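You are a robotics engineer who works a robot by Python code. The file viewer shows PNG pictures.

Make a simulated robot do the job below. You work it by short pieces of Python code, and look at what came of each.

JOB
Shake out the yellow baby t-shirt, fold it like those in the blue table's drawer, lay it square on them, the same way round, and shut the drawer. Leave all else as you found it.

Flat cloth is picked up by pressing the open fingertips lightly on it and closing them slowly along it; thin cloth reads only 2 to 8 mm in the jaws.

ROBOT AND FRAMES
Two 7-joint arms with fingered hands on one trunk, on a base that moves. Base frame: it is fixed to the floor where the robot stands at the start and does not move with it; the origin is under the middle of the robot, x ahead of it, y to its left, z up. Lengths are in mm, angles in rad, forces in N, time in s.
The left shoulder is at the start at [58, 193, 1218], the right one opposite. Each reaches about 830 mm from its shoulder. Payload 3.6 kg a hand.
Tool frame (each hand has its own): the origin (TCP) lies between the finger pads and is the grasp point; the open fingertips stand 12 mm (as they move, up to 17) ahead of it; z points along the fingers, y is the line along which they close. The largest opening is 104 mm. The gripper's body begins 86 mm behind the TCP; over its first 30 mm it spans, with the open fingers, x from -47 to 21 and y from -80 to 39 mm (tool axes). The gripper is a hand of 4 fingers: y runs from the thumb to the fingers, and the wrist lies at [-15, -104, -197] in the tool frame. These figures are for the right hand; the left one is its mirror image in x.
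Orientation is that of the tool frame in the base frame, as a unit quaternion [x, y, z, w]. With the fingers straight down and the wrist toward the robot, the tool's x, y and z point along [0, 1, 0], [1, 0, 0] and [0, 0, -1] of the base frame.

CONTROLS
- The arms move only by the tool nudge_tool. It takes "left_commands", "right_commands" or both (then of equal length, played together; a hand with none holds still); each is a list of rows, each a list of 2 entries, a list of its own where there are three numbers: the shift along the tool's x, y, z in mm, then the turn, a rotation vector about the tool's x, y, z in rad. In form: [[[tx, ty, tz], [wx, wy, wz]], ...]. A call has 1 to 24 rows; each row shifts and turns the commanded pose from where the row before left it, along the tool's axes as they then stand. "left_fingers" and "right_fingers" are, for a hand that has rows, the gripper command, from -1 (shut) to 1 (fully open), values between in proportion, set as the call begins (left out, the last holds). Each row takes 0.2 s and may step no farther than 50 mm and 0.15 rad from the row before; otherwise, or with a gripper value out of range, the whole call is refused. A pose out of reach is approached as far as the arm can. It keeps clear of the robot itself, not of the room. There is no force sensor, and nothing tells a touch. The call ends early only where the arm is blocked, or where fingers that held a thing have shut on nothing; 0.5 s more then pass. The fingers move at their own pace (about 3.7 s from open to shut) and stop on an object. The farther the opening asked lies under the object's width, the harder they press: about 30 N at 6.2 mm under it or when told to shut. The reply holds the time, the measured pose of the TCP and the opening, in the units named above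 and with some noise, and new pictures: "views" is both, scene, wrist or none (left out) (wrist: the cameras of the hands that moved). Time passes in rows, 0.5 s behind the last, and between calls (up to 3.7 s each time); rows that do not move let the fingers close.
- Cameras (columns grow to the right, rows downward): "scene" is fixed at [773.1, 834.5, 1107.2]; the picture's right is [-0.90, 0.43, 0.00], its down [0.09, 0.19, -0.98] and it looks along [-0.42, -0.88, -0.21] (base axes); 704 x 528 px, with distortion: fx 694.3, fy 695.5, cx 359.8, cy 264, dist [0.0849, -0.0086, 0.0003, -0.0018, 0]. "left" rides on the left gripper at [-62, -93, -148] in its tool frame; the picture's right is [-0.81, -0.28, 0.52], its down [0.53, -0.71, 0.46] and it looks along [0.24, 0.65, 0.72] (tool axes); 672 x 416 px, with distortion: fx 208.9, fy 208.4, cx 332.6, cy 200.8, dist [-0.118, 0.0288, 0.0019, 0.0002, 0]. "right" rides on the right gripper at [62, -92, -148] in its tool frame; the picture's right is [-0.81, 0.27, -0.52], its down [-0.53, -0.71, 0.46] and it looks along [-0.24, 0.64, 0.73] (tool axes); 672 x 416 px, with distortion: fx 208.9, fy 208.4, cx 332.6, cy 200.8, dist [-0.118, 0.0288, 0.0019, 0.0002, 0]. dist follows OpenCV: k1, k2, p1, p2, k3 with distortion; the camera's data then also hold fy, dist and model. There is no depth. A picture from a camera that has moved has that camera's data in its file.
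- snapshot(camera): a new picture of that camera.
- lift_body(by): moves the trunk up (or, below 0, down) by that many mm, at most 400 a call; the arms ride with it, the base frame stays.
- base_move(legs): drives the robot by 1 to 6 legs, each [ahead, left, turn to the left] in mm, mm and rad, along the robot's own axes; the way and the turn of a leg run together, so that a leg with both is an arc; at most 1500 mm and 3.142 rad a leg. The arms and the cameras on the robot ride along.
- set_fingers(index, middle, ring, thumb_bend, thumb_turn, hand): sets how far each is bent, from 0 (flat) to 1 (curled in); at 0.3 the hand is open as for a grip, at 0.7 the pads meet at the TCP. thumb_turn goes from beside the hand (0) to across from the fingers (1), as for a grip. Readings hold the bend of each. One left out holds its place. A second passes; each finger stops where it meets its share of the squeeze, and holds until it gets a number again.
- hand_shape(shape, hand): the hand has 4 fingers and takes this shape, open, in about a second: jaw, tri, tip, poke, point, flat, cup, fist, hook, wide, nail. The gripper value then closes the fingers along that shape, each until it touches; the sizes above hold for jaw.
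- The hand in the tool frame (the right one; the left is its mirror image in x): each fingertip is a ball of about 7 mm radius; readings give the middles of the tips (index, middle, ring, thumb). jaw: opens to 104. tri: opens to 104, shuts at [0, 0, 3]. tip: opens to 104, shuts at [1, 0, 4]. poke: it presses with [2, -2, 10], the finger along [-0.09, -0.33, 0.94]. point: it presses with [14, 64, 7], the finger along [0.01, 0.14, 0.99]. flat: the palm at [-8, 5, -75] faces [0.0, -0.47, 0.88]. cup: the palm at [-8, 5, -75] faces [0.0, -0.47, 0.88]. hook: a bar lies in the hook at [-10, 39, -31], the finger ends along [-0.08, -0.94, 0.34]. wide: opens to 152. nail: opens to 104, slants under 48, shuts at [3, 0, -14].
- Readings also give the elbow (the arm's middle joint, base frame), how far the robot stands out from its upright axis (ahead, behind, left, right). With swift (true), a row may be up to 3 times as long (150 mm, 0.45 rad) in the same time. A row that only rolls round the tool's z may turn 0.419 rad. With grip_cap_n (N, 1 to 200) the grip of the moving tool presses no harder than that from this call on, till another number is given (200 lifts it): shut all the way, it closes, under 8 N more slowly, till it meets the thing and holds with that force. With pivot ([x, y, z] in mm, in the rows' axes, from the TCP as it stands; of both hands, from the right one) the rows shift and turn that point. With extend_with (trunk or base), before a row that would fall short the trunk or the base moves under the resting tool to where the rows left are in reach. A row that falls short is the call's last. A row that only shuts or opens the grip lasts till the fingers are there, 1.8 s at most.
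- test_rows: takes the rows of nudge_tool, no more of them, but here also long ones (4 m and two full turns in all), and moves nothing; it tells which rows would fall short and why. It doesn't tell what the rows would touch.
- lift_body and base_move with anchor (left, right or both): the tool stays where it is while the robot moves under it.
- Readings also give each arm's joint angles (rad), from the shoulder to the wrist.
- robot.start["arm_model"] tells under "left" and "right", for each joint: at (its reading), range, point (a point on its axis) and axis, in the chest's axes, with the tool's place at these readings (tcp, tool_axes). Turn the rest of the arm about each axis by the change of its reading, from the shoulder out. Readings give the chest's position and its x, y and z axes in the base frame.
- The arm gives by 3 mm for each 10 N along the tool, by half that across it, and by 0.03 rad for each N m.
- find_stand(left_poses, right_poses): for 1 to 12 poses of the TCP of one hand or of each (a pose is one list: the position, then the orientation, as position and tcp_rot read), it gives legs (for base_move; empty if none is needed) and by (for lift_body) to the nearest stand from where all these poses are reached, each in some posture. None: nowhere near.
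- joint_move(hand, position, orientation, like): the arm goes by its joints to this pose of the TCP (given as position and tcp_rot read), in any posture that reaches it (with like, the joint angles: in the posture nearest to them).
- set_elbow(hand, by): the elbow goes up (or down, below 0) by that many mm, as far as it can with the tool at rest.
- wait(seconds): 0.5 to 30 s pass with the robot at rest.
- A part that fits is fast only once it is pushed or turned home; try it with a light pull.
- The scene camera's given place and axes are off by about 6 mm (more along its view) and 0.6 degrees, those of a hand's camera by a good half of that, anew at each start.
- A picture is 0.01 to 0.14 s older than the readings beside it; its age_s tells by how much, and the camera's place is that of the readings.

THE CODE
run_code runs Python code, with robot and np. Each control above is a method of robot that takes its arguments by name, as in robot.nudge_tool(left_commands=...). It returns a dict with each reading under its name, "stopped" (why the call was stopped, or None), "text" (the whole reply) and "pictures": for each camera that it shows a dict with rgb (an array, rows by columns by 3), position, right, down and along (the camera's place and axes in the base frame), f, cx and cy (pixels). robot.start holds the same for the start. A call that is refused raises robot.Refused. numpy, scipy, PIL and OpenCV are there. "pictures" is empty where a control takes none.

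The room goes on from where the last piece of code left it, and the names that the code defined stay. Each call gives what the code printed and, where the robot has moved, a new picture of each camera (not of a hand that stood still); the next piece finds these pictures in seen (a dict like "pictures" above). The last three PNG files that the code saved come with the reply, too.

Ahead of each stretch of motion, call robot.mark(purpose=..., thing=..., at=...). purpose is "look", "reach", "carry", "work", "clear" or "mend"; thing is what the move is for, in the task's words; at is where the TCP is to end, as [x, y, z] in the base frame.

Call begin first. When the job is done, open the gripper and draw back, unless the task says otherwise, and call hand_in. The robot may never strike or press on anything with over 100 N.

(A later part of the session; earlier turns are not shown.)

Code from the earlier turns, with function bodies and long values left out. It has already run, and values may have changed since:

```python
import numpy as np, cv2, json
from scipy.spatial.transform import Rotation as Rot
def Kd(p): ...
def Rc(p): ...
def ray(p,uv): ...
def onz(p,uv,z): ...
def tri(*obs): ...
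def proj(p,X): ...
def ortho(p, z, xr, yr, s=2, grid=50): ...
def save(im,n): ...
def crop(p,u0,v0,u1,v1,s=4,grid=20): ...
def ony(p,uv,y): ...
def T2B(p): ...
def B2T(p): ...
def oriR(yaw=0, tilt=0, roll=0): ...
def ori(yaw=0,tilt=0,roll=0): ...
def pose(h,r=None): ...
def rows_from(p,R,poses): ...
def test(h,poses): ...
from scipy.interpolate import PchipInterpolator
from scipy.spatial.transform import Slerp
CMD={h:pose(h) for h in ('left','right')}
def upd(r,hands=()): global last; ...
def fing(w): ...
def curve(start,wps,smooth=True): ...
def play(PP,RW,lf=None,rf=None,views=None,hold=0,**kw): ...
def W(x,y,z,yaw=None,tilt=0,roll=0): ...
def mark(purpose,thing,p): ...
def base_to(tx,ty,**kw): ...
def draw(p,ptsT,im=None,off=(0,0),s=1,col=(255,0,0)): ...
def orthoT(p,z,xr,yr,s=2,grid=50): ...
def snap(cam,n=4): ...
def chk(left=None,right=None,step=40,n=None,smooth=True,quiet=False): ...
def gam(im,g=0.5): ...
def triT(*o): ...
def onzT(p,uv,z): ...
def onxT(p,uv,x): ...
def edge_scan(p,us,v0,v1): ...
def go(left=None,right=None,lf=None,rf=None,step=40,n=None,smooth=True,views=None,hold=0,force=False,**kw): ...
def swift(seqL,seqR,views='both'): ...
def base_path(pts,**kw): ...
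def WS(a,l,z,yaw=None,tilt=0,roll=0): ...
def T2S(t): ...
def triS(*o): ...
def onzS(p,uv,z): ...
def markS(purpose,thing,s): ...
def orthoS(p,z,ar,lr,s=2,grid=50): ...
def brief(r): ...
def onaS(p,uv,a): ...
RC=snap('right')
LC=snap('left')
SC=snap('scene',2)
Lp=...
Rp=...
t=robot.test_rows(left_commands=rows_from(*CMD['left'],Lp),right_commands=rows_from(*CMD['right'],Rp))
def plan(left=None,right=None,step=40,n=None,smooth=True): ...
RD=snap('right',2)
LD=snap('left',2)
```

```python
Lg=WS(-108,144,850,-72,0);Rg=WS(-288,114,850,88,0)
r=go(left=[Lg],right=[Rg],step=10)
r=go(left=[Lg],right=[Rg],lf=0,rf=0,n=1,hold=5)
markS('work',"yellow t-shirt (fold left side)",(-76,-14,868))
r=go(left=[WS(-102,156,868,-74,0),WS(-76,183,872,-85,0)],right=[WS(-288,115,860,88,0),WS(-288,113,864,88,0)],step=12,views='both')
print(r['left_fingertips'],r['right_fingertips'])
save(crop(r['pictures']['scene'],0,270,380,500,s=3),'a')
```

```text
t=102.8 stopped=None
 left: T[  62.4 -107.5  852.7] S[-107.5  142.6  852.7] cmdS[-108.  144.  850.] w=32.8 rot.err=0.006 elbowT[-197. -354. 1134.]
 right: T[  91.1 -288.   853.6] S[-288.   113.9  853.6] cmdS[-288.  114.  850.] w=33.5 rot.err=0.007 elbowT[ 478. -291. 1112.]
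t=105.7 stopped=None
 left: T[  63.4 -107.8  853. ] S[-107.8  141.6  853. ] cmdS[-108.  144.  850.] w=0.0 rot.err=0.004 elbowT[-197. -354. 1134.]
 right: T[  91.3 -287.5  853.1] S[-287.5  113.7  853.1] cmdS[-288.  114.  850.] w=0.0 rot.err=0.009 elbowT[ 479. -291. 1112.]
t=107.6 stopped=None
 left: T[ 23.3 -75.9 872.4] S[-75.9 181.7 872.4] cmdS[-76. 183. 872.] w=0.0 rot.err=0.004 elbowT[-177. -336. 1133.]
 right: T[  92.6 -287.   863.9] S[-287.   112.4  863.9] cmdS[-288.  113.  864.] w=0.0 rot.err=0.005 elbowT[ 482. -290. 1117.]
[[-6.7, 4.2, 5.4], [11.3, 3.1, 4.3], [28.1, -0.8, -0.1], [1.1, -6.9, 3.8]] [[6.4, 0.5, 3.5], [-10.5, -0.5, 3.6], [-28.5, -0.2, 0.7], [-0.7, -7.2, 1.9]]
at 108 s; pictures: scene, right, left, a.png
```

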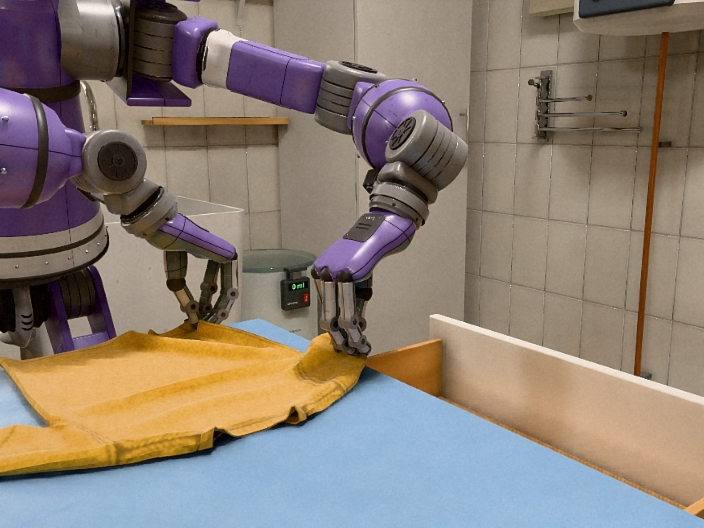

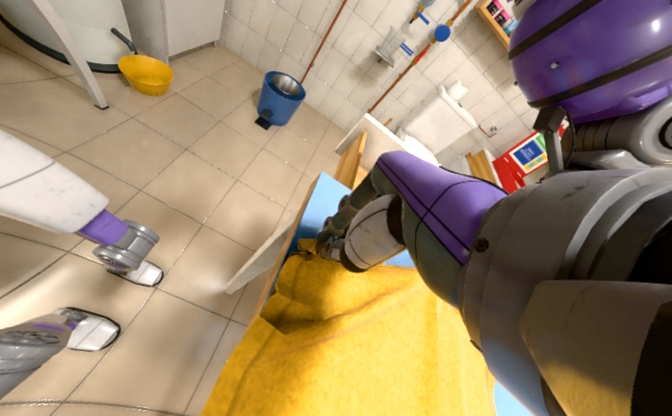

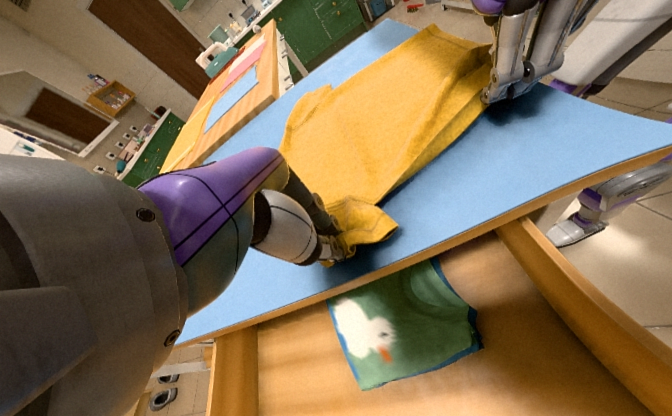

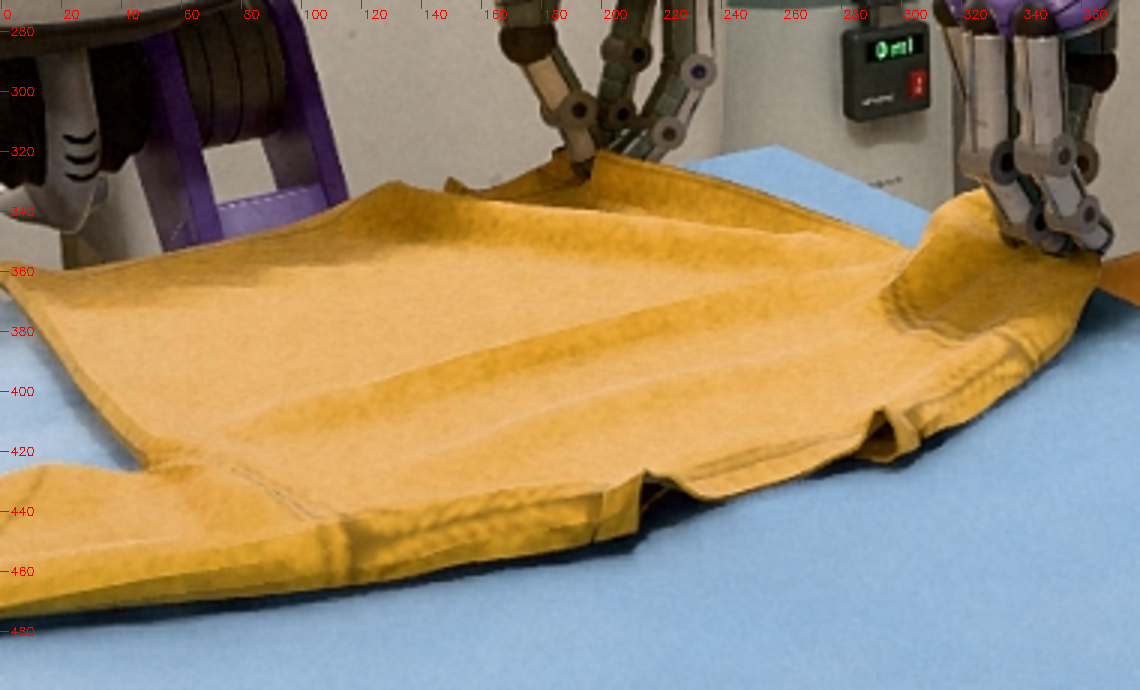

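```python
RE=snap('right',2);LE=snap('left',2);SE=snap('scene',2)
save(orthoS(LE,842,(-380,50),(-240,240),s=2.2,grid=20),'a')
def scS(p,z): return orthoS(p,z-7,(-380,50),(-240,240),s=2.2,grid=20)
save(scS(SE,842),'b'); save(scS(SC,842),'c')
```

```text
at 112 s; pictures: a.png, b.png, c.png
```

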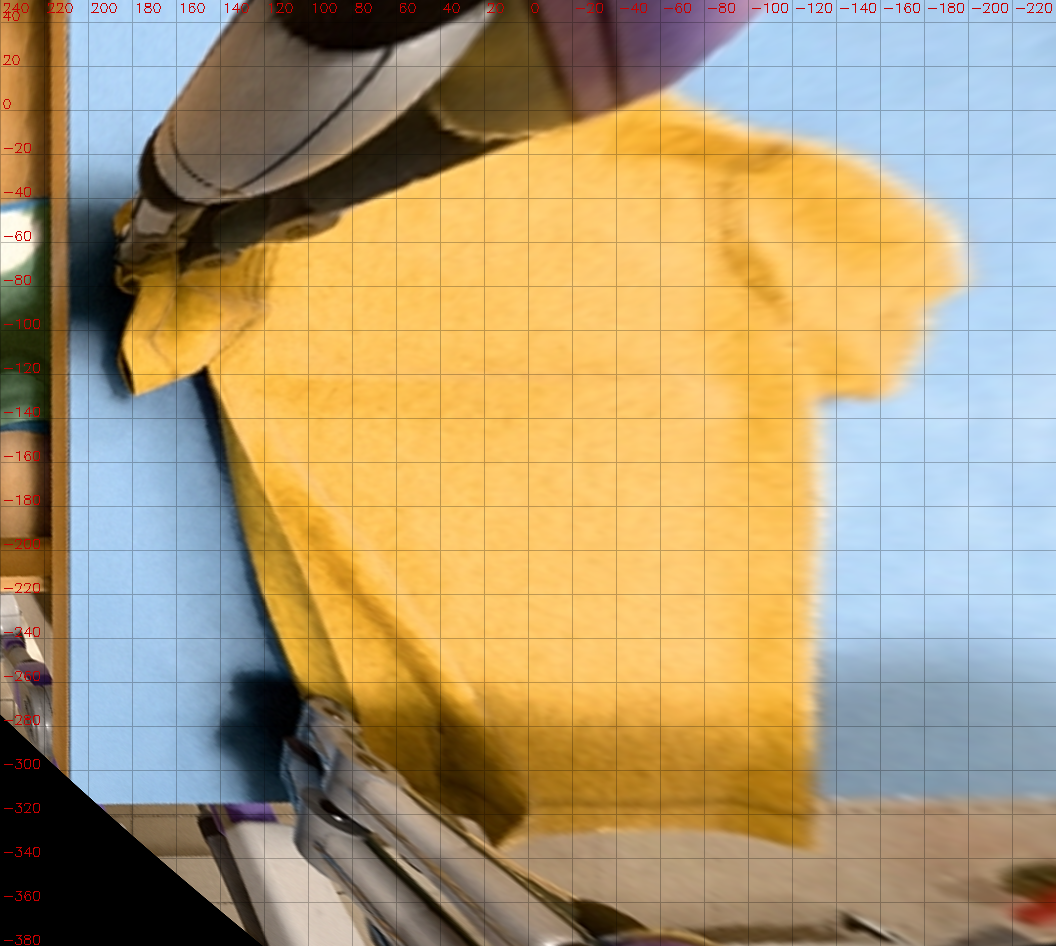

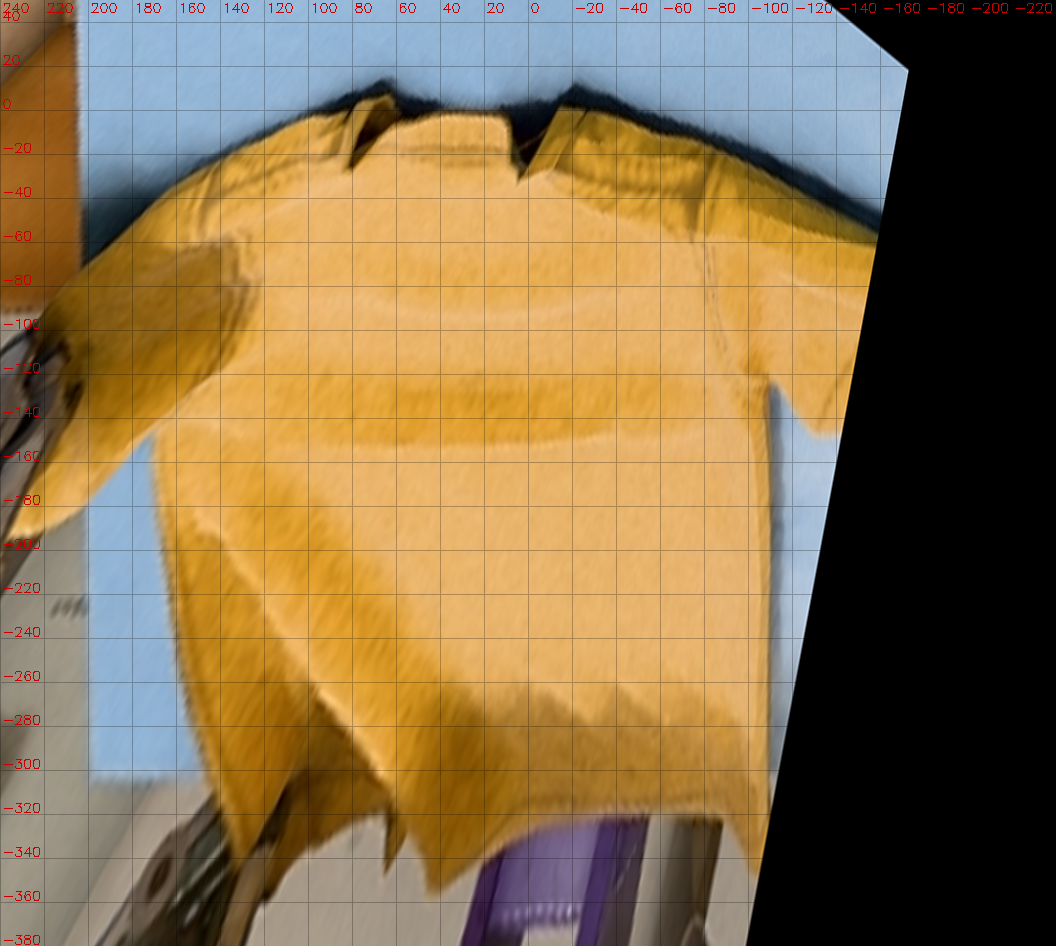

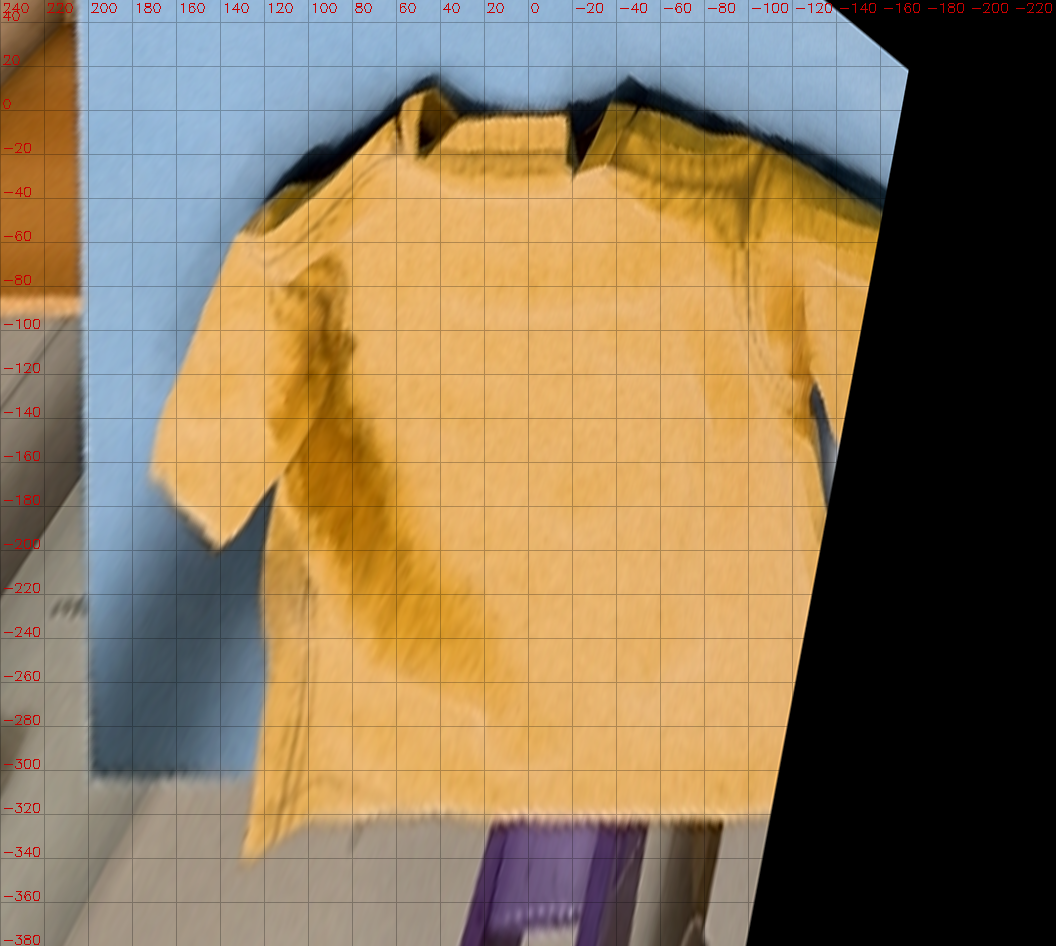

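```python
markS('work',"yellow t-shirt (fold left side)",(-76,28,870))
r=go(left=[WS(-76,160,902,-85,0),WS(-76,108,920,-85,-5),WS(-76,55,900,-85,-14),WS(-76,28,870,-85,-20)],
     right=[WS(-288,118,878,88,2),WS(-288,94,887,88,10),WS(-288,66,880,88,20),WS(-288,50,867,88,25)],step=16)
RE=snap('right',2);LE=snap('left',2);SE=snap('scene',2)
save(orthoS(LE,846,(-380,50),(-240,240),s=2.2,grid=20),'a');save(scS(SE,842),'b');save(crop(SE,0,270,380,500,s=3),'c')
```

```text
t=115.3 stopped=None
 left: T[178.  -76.3 870.6] S[-76.3  27.  870.6] cmdS[-76.  28. 870.] w=0.0 rot.err=0.007 elbowT[ -48. -269. 1158.]
 right: T[ 156.1 -287.4  866.8] S[-287.4   48.9  866.8] cmdS[-288.   50.  867.] w=0.0 rot.err=0.002 elbowT[ 594. -356. 1105.]
at 116 s; pictures: scene, right, left, a.png, b.png, c.png
```

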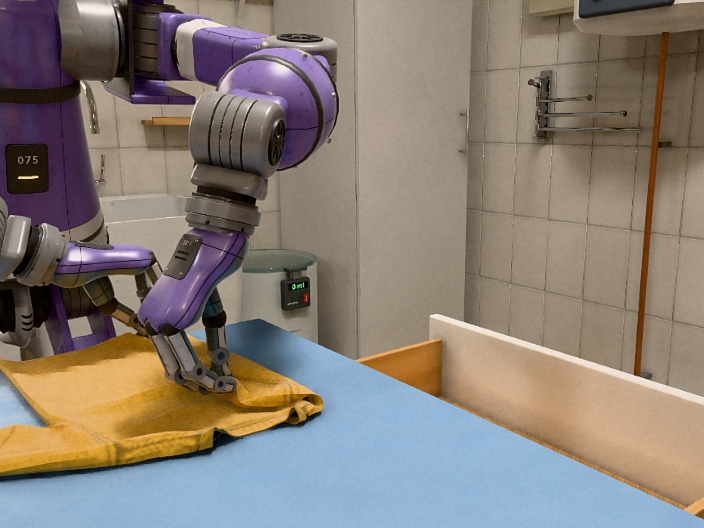

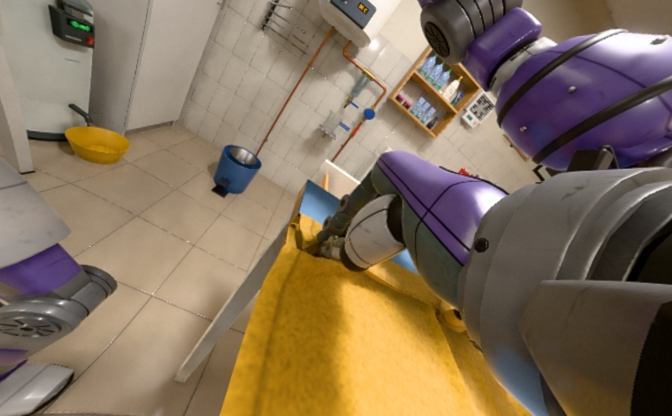

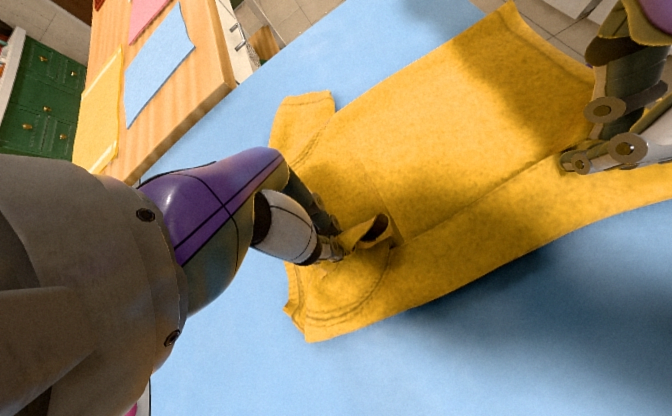

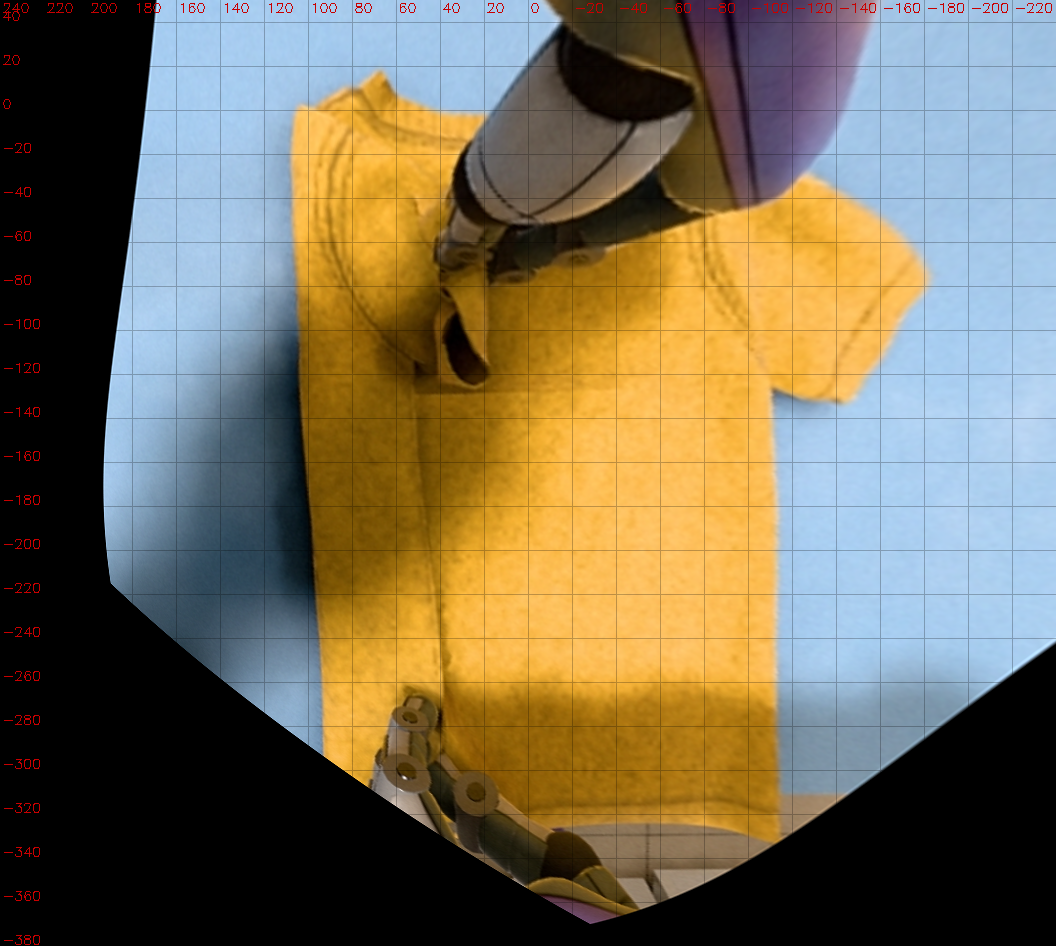

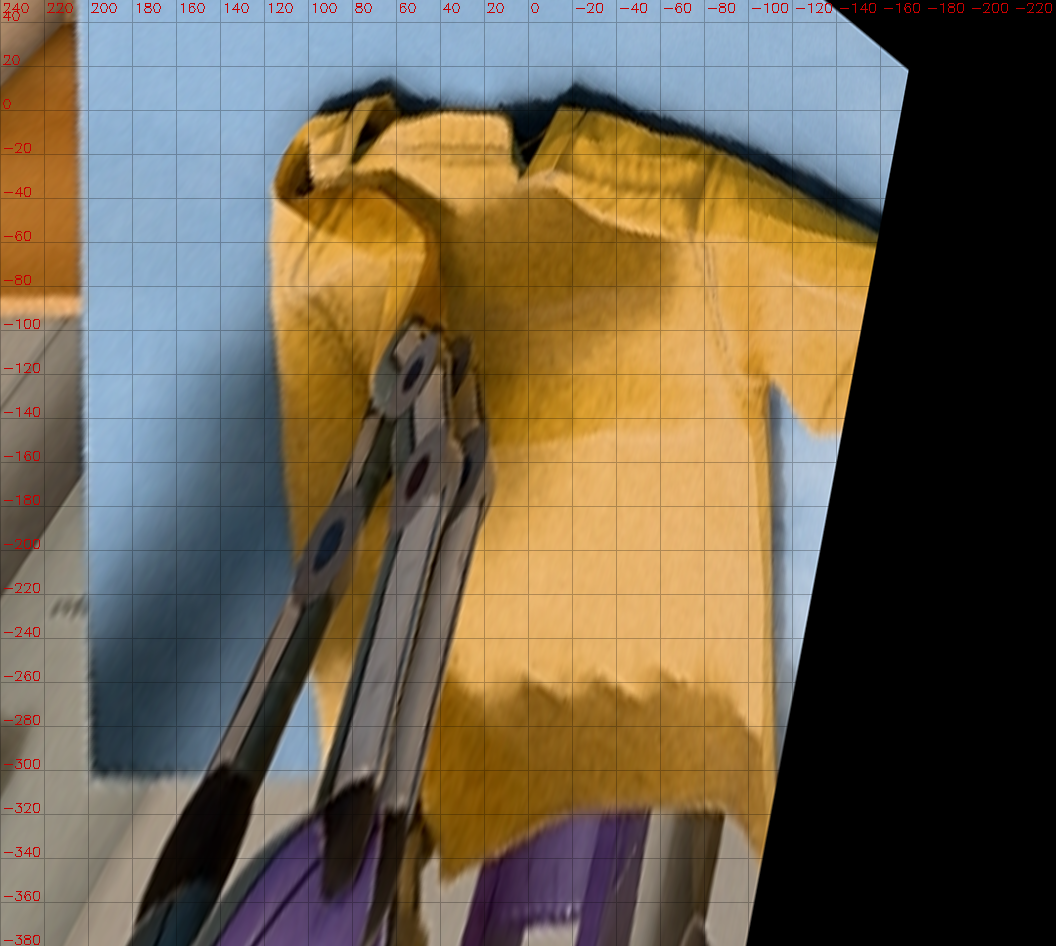

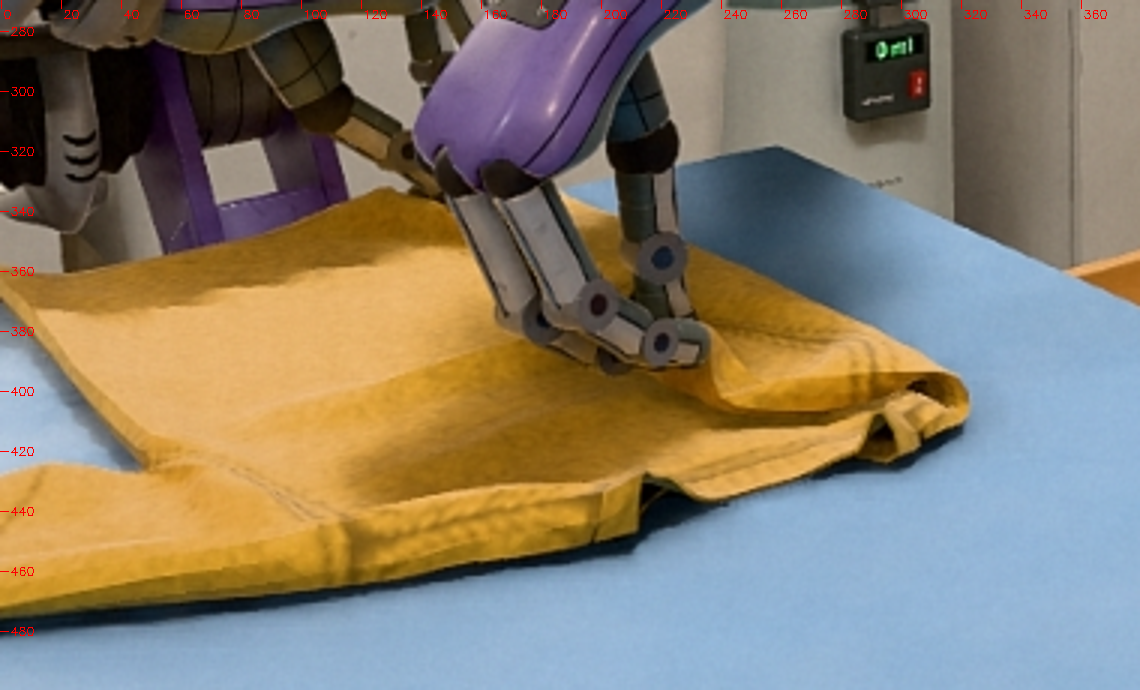

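```python
r=go(left=[WS(-78,5,868,-85,-20)],right=[WS(-288,41,866,88,25)],step=8)
markS('clear',"yellow t-shirt",(-200,-100,930))
r=go(left=[WS(-78,3,872,-85,-14)],right=[WS(-288,40,871,88,20)],lf=34,rf=34,n=2,hold=2)
r=go(left=[WS(-78,-8,900,-85,-8),WS(-100,0,945,-75,0)],right=[WS(-288,32,895,88,12),WS(-280,-60,945,70,0)],step=30)
RF=snap('right',2);LF=snap('left',2);SF=snap('scene',2)
save(orthoS(LF,846,(-380,50),(-240,240),s=2.2,grid=20),'a');save(orthoS(RF,846,(-380,50),(-240,240),s=2.2,grid=20),'b');save(crop(SF,0,270,380,500,s=3),'c')
```

```text
t=118.4 stopped=None
 left: T[201.1 -77.3 868.5] S[-77.3   3.9 868.5] cmdS[-78.   5. 868.] w=0.0 rot.err=0.005 elbowT[ -28. -266. 1159.]
 right: T[ 165.  -287.3  866.4] S[-287.3   40.   866.4] cmdS[-288.   41.  866.] w=0.0 rot.err=0.003 elbowT[ 600. -365. 1103.]
t=119.7 stopped=None
 left: T[203.1 -78.  871.7] S[-78.    1.9 871.7] cmdS[-78.   3. 872.] w=32.8 rot.err=0.002 elbowT[ -48. -271. 1152.]
 right: T[ 166.1 -287.3  870.9] S[-287.3   38.9  870.9] cmdS[-288.   40.  871.] w=33.9 rot.err=0.004 elbowT[ 590. -340. 1137.]
t=121.3 stopped=None
 left: T[206.  -99.6 945.2] S[-99.6  -1.  945.2] cmdS[-100.    0.  945.] w=34.3 rot.err=0.001 elbowT[-123. -292. 1173.]
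 right: T[ 266.  -279.   945.2] S[-279.   -61.   945.2] cmdS[-280.  -60.  945.] w=33.9 rot.err=0.004 elbowT[ 644. -380. 1195.]
at 121 s; pictures: scene, right, left, a.png, b.png, c.png
```

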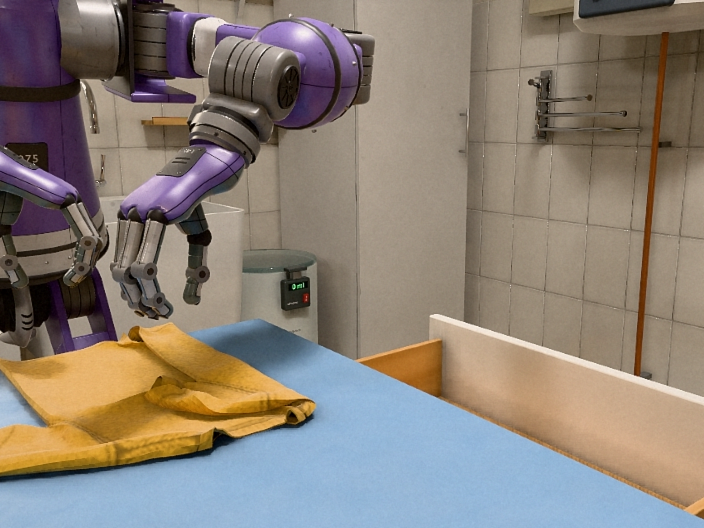

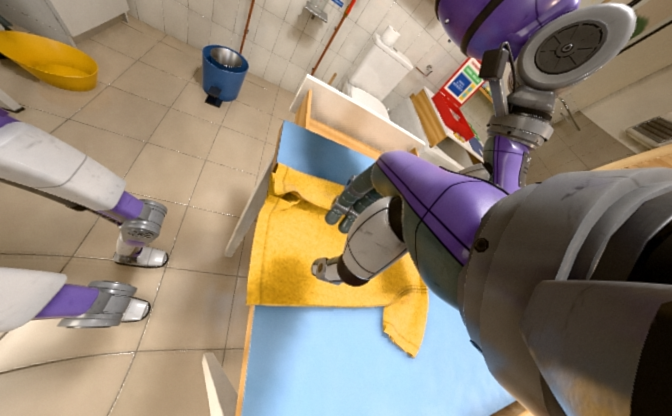

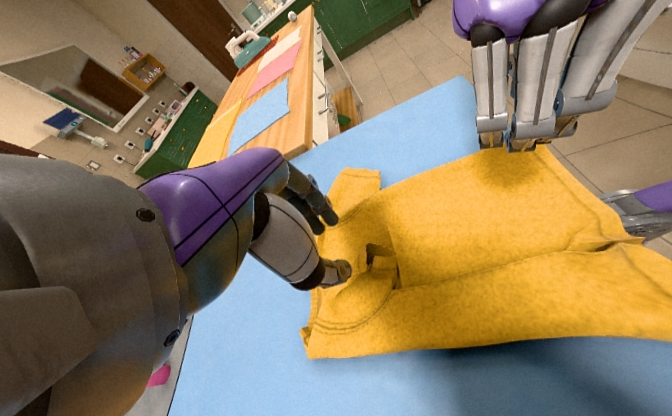

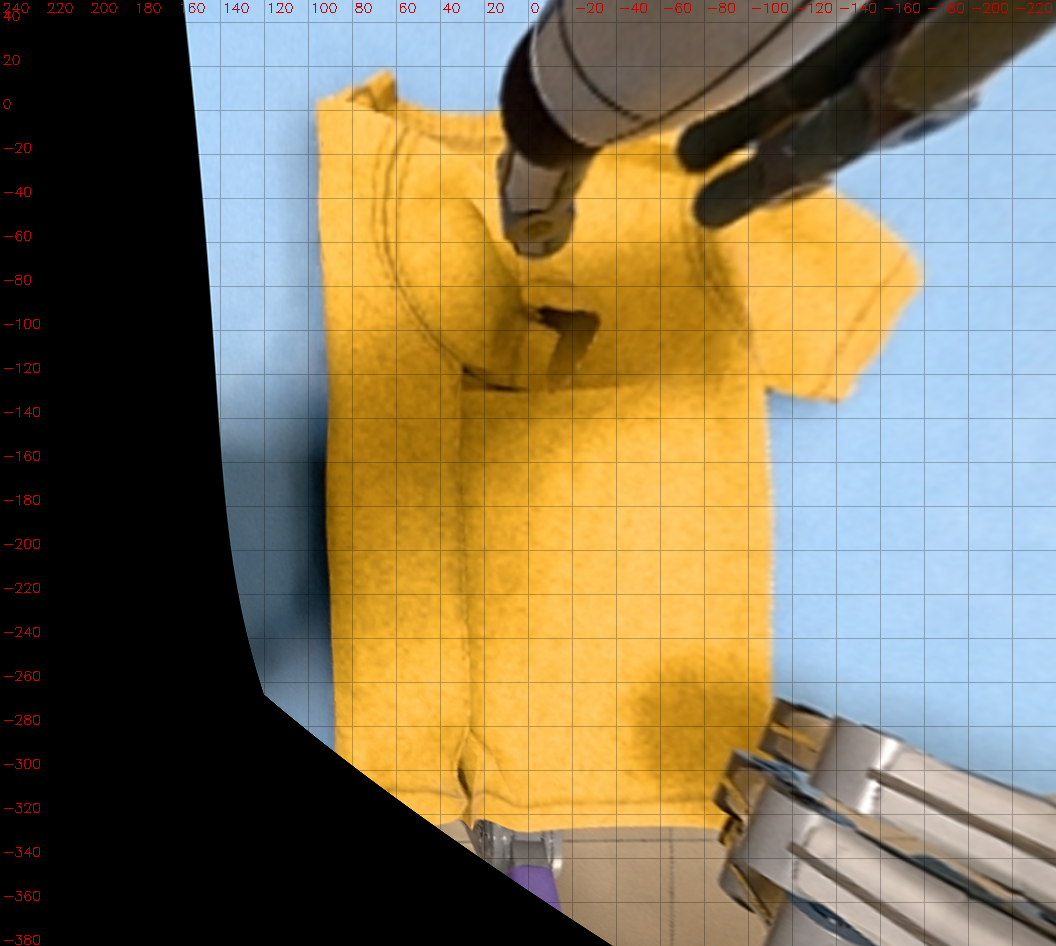

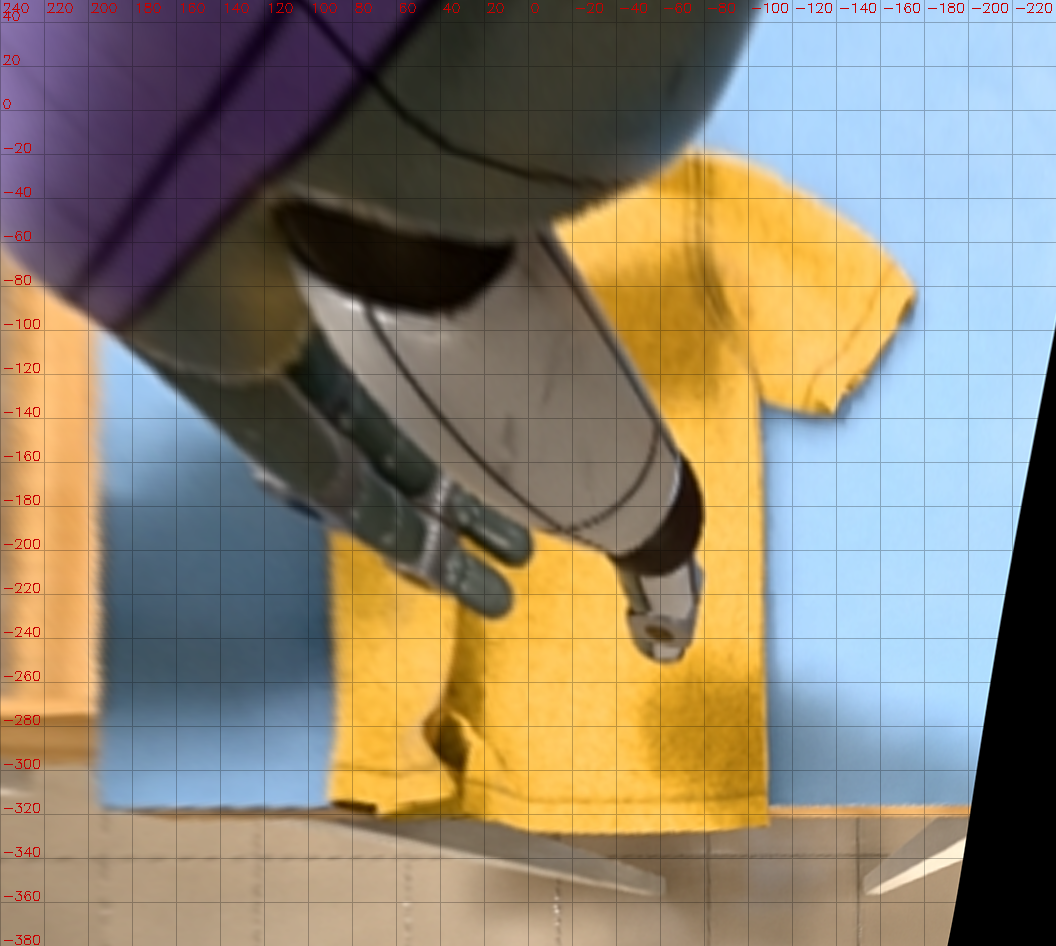

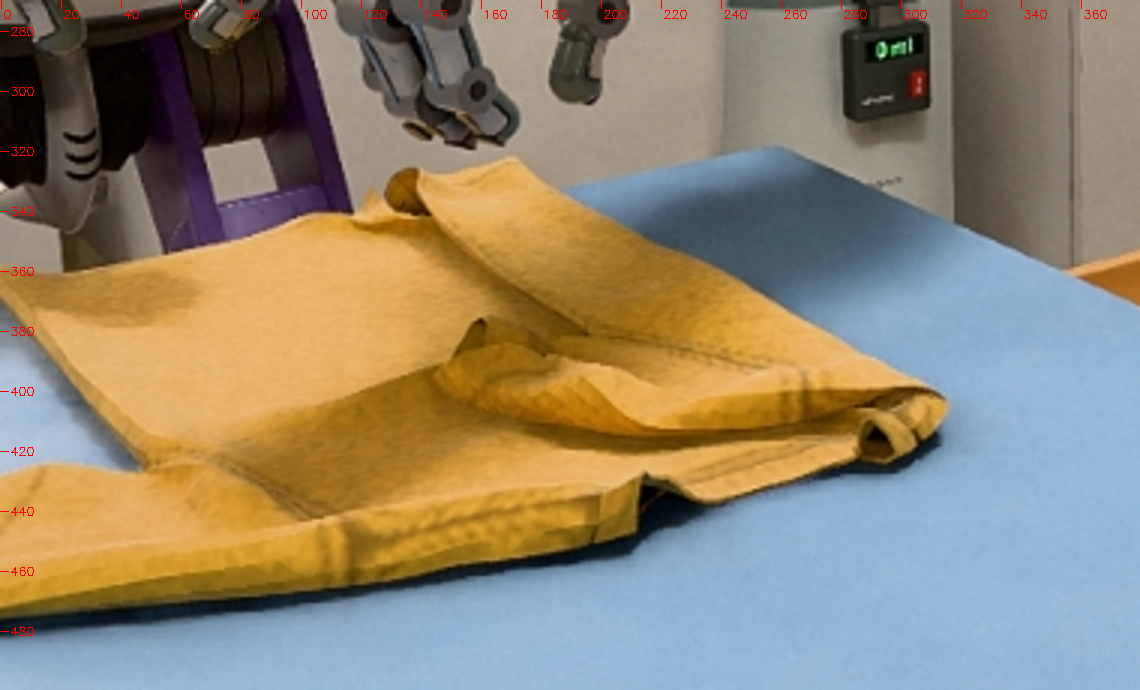

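```python
markS('reach',"yellow t-shirt's right side",(-93,-157,850))
r=go(left=[WS(-185,10,945,-80,0),WS(-275,-45,925,-88,0),WS(-288,-98,885,-88,0)],right=[WS(-215,-150,940,62,0),WS(-125,-162,915,56,0),WS(-94,-158,885,55,0)],step=36)
RG=snap('right',2);LG=snap('left',2)
save(orthoS(LG,843,(-340,-140),(-200,0),s=4,grid=20),'a'); save(orthoS(RG,844,(-200,20),(-230,-30),s=4,grid=20),'b')
```

```text
t=123.6 stopped=None
 left: T[ 303.8 -288.2  885.4] S[-288.2  -98.8  885.4] cmdS[-288.  -98.  885.] w=34.3 rot.err=0.004 elbowT[ -87. -287. 1127.]
 right: T[363.6 -93.6 885.1] S[ -93.6 -158.6  885.1] cmdS[ -94. -158.  885.] w=33.9 rot.err=0.004 elbowT[ 623. -360. 1177.]
at 124 s; pictures: scene, right, left, a.png, b.png
```

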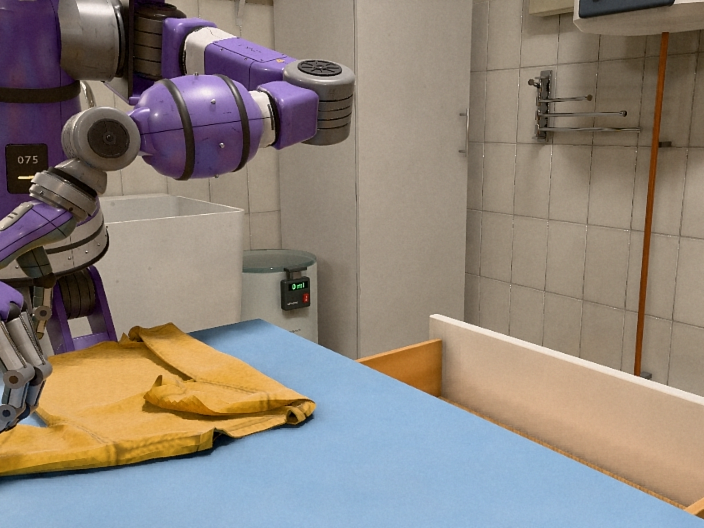

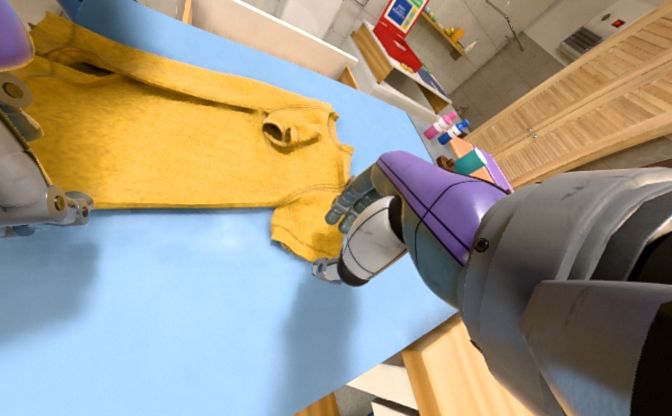

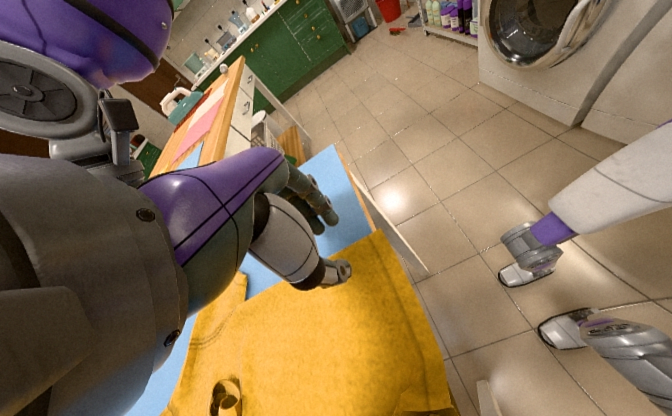

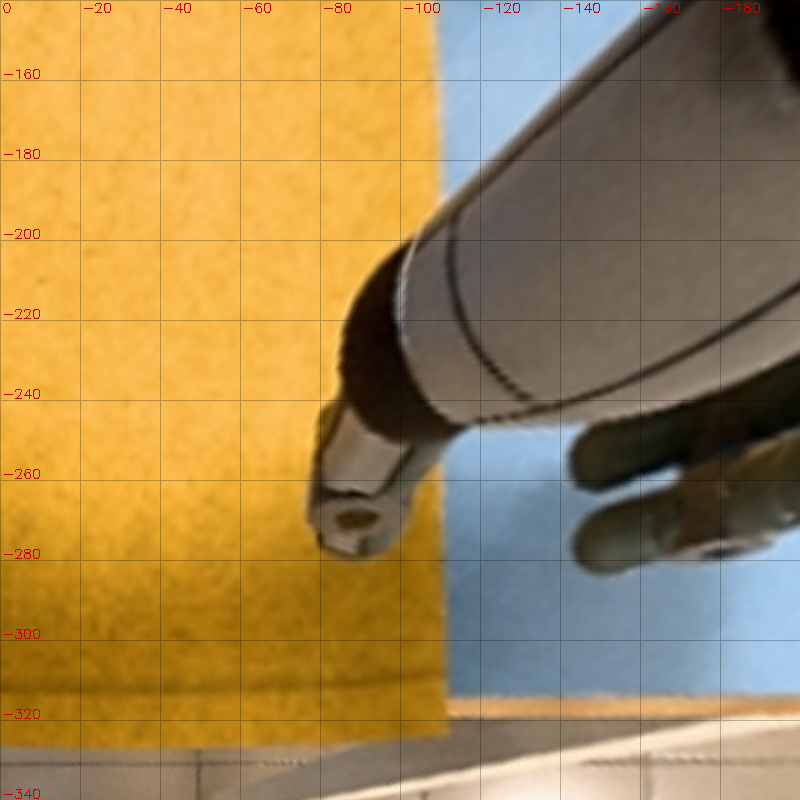

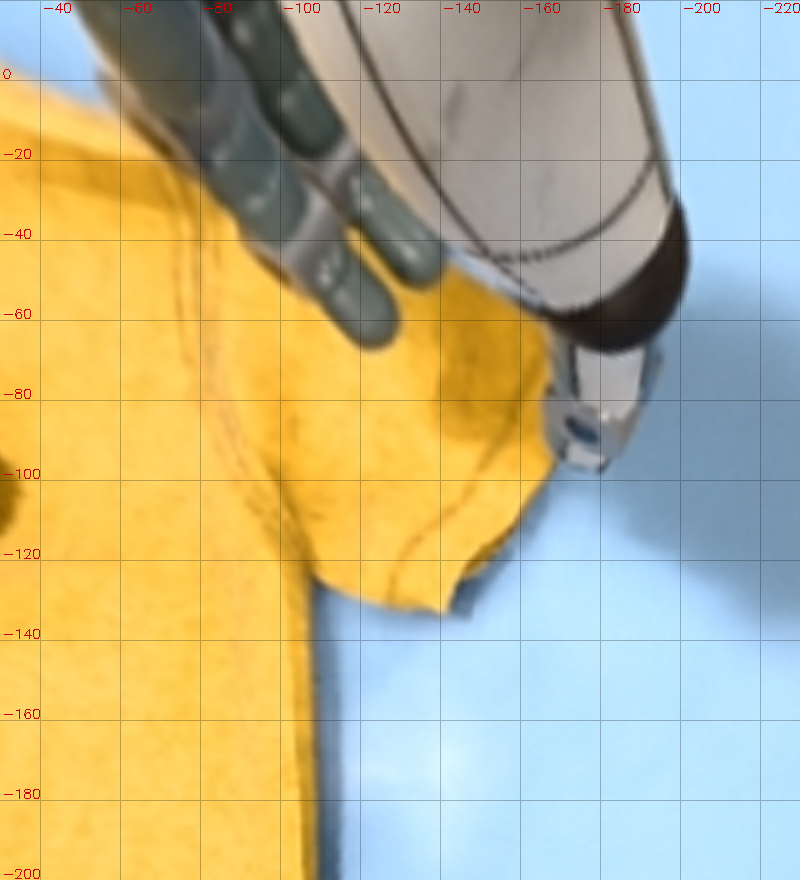

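```python
Lg=WS(-288,-100,850,-88,0);Rg=WS(-92,-158,850,55,0)
r=go(left=[Lg],right=[Rg],step=10)
r=go(left=[Lg],right=[Rg],lf=0,rf=0,n=1,hold=5)
markS('work',"yellow t-shirt (fold right side)",(-92,50,878))
r=go(left=[WS(-288,-96,862,-88,0),WS(-288,-86,874,-88,2)],right=[WS(-92,-152,870,57,0),WS(-92,-125,902,64,0)],step=14,views='both')
print(r['left_fingertips'],r['right_fingertips'])
```

```text
t=124.8 stopped=None
 left: T[ 306.1 -288.6  851.9] S[-288.6 -101.1  851.9] cmdS[-288. -100.  850.] w=34.7 rot.err=0.004 elbowT[ -81. -292. 1110.]
 right: T[363.2 -91.5 853.3] S[ -91.5 -158.2  853.3] cmdS[ -92. -158.  850.] w=33.9 rot.err=0.008 elbowT[ 615. -356. 1160.]
t=127.7 stopped=None
 left: T[ 306.4 -288.5  851.3] S[-288.5 -101.4  851.3] cmdS[-288. -100.  850.] w=0.0 rot.err=0.004 elbowT[ -82. -293. 1110.]
 right: T[363.2 -91.1 853.7] S[ -91.1 -158.2  853.7] cmdS[ -92. -158.  850.] w=0.0 rot.err=0.007 elbowT[ 615. -356. 1160.]
t=129.3 stopped=None
 left: T[ 292.5 -287.7  874.1] S[-287.7  -87.5  874.1] cmdS[-288.  -86.  874.] w=0.0 rot.err=0.004 elbowT[-103. -296. 1122.]
 right: T[330.3 -91.7 901.9] S[ -91.7 -125.3  901.9] cmdS[ -92. -125.  902.] w=0.0 rot.err=0.002 elbowT[ 605. -342. 1179.]
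[[-8.0, 3.9, 5.2], [11.1, -2.0, 3.1], [28.3, 3.3, -0.2], [1.4, 2.6, -0.7]] [[6.4, 2.1, 4.6], [-11.1, 3.8, 4.1], [-27.3, 0.7, 0.1], [0.6, -7.6, 4.0]]
at 129 s; pictures: scene, right, left
```

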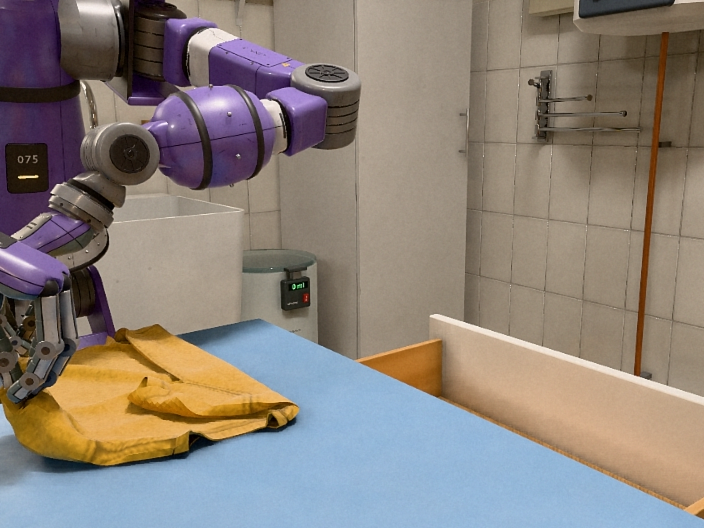

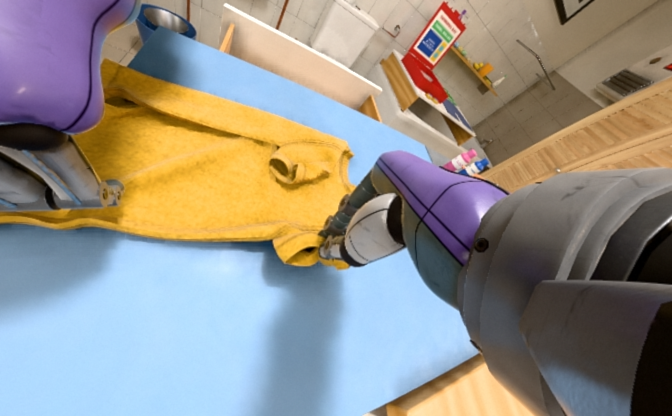

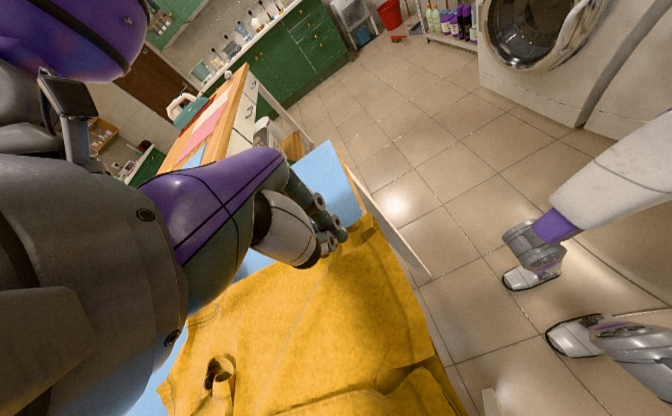

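```python
RH=snap('right',2);LH=snap('left',2);SH=snap('scene',2)
save(crop(LH,260,150,430,320,s=6),'a');save(crop(RH,0,40,360,300,s=3),'b');save(orthoS(RH,843,(-380,50),(-240,240),s=2.2,grid=20),'c')
```

```text
at 133 s; pictures: a.png, b.png, c.png
```

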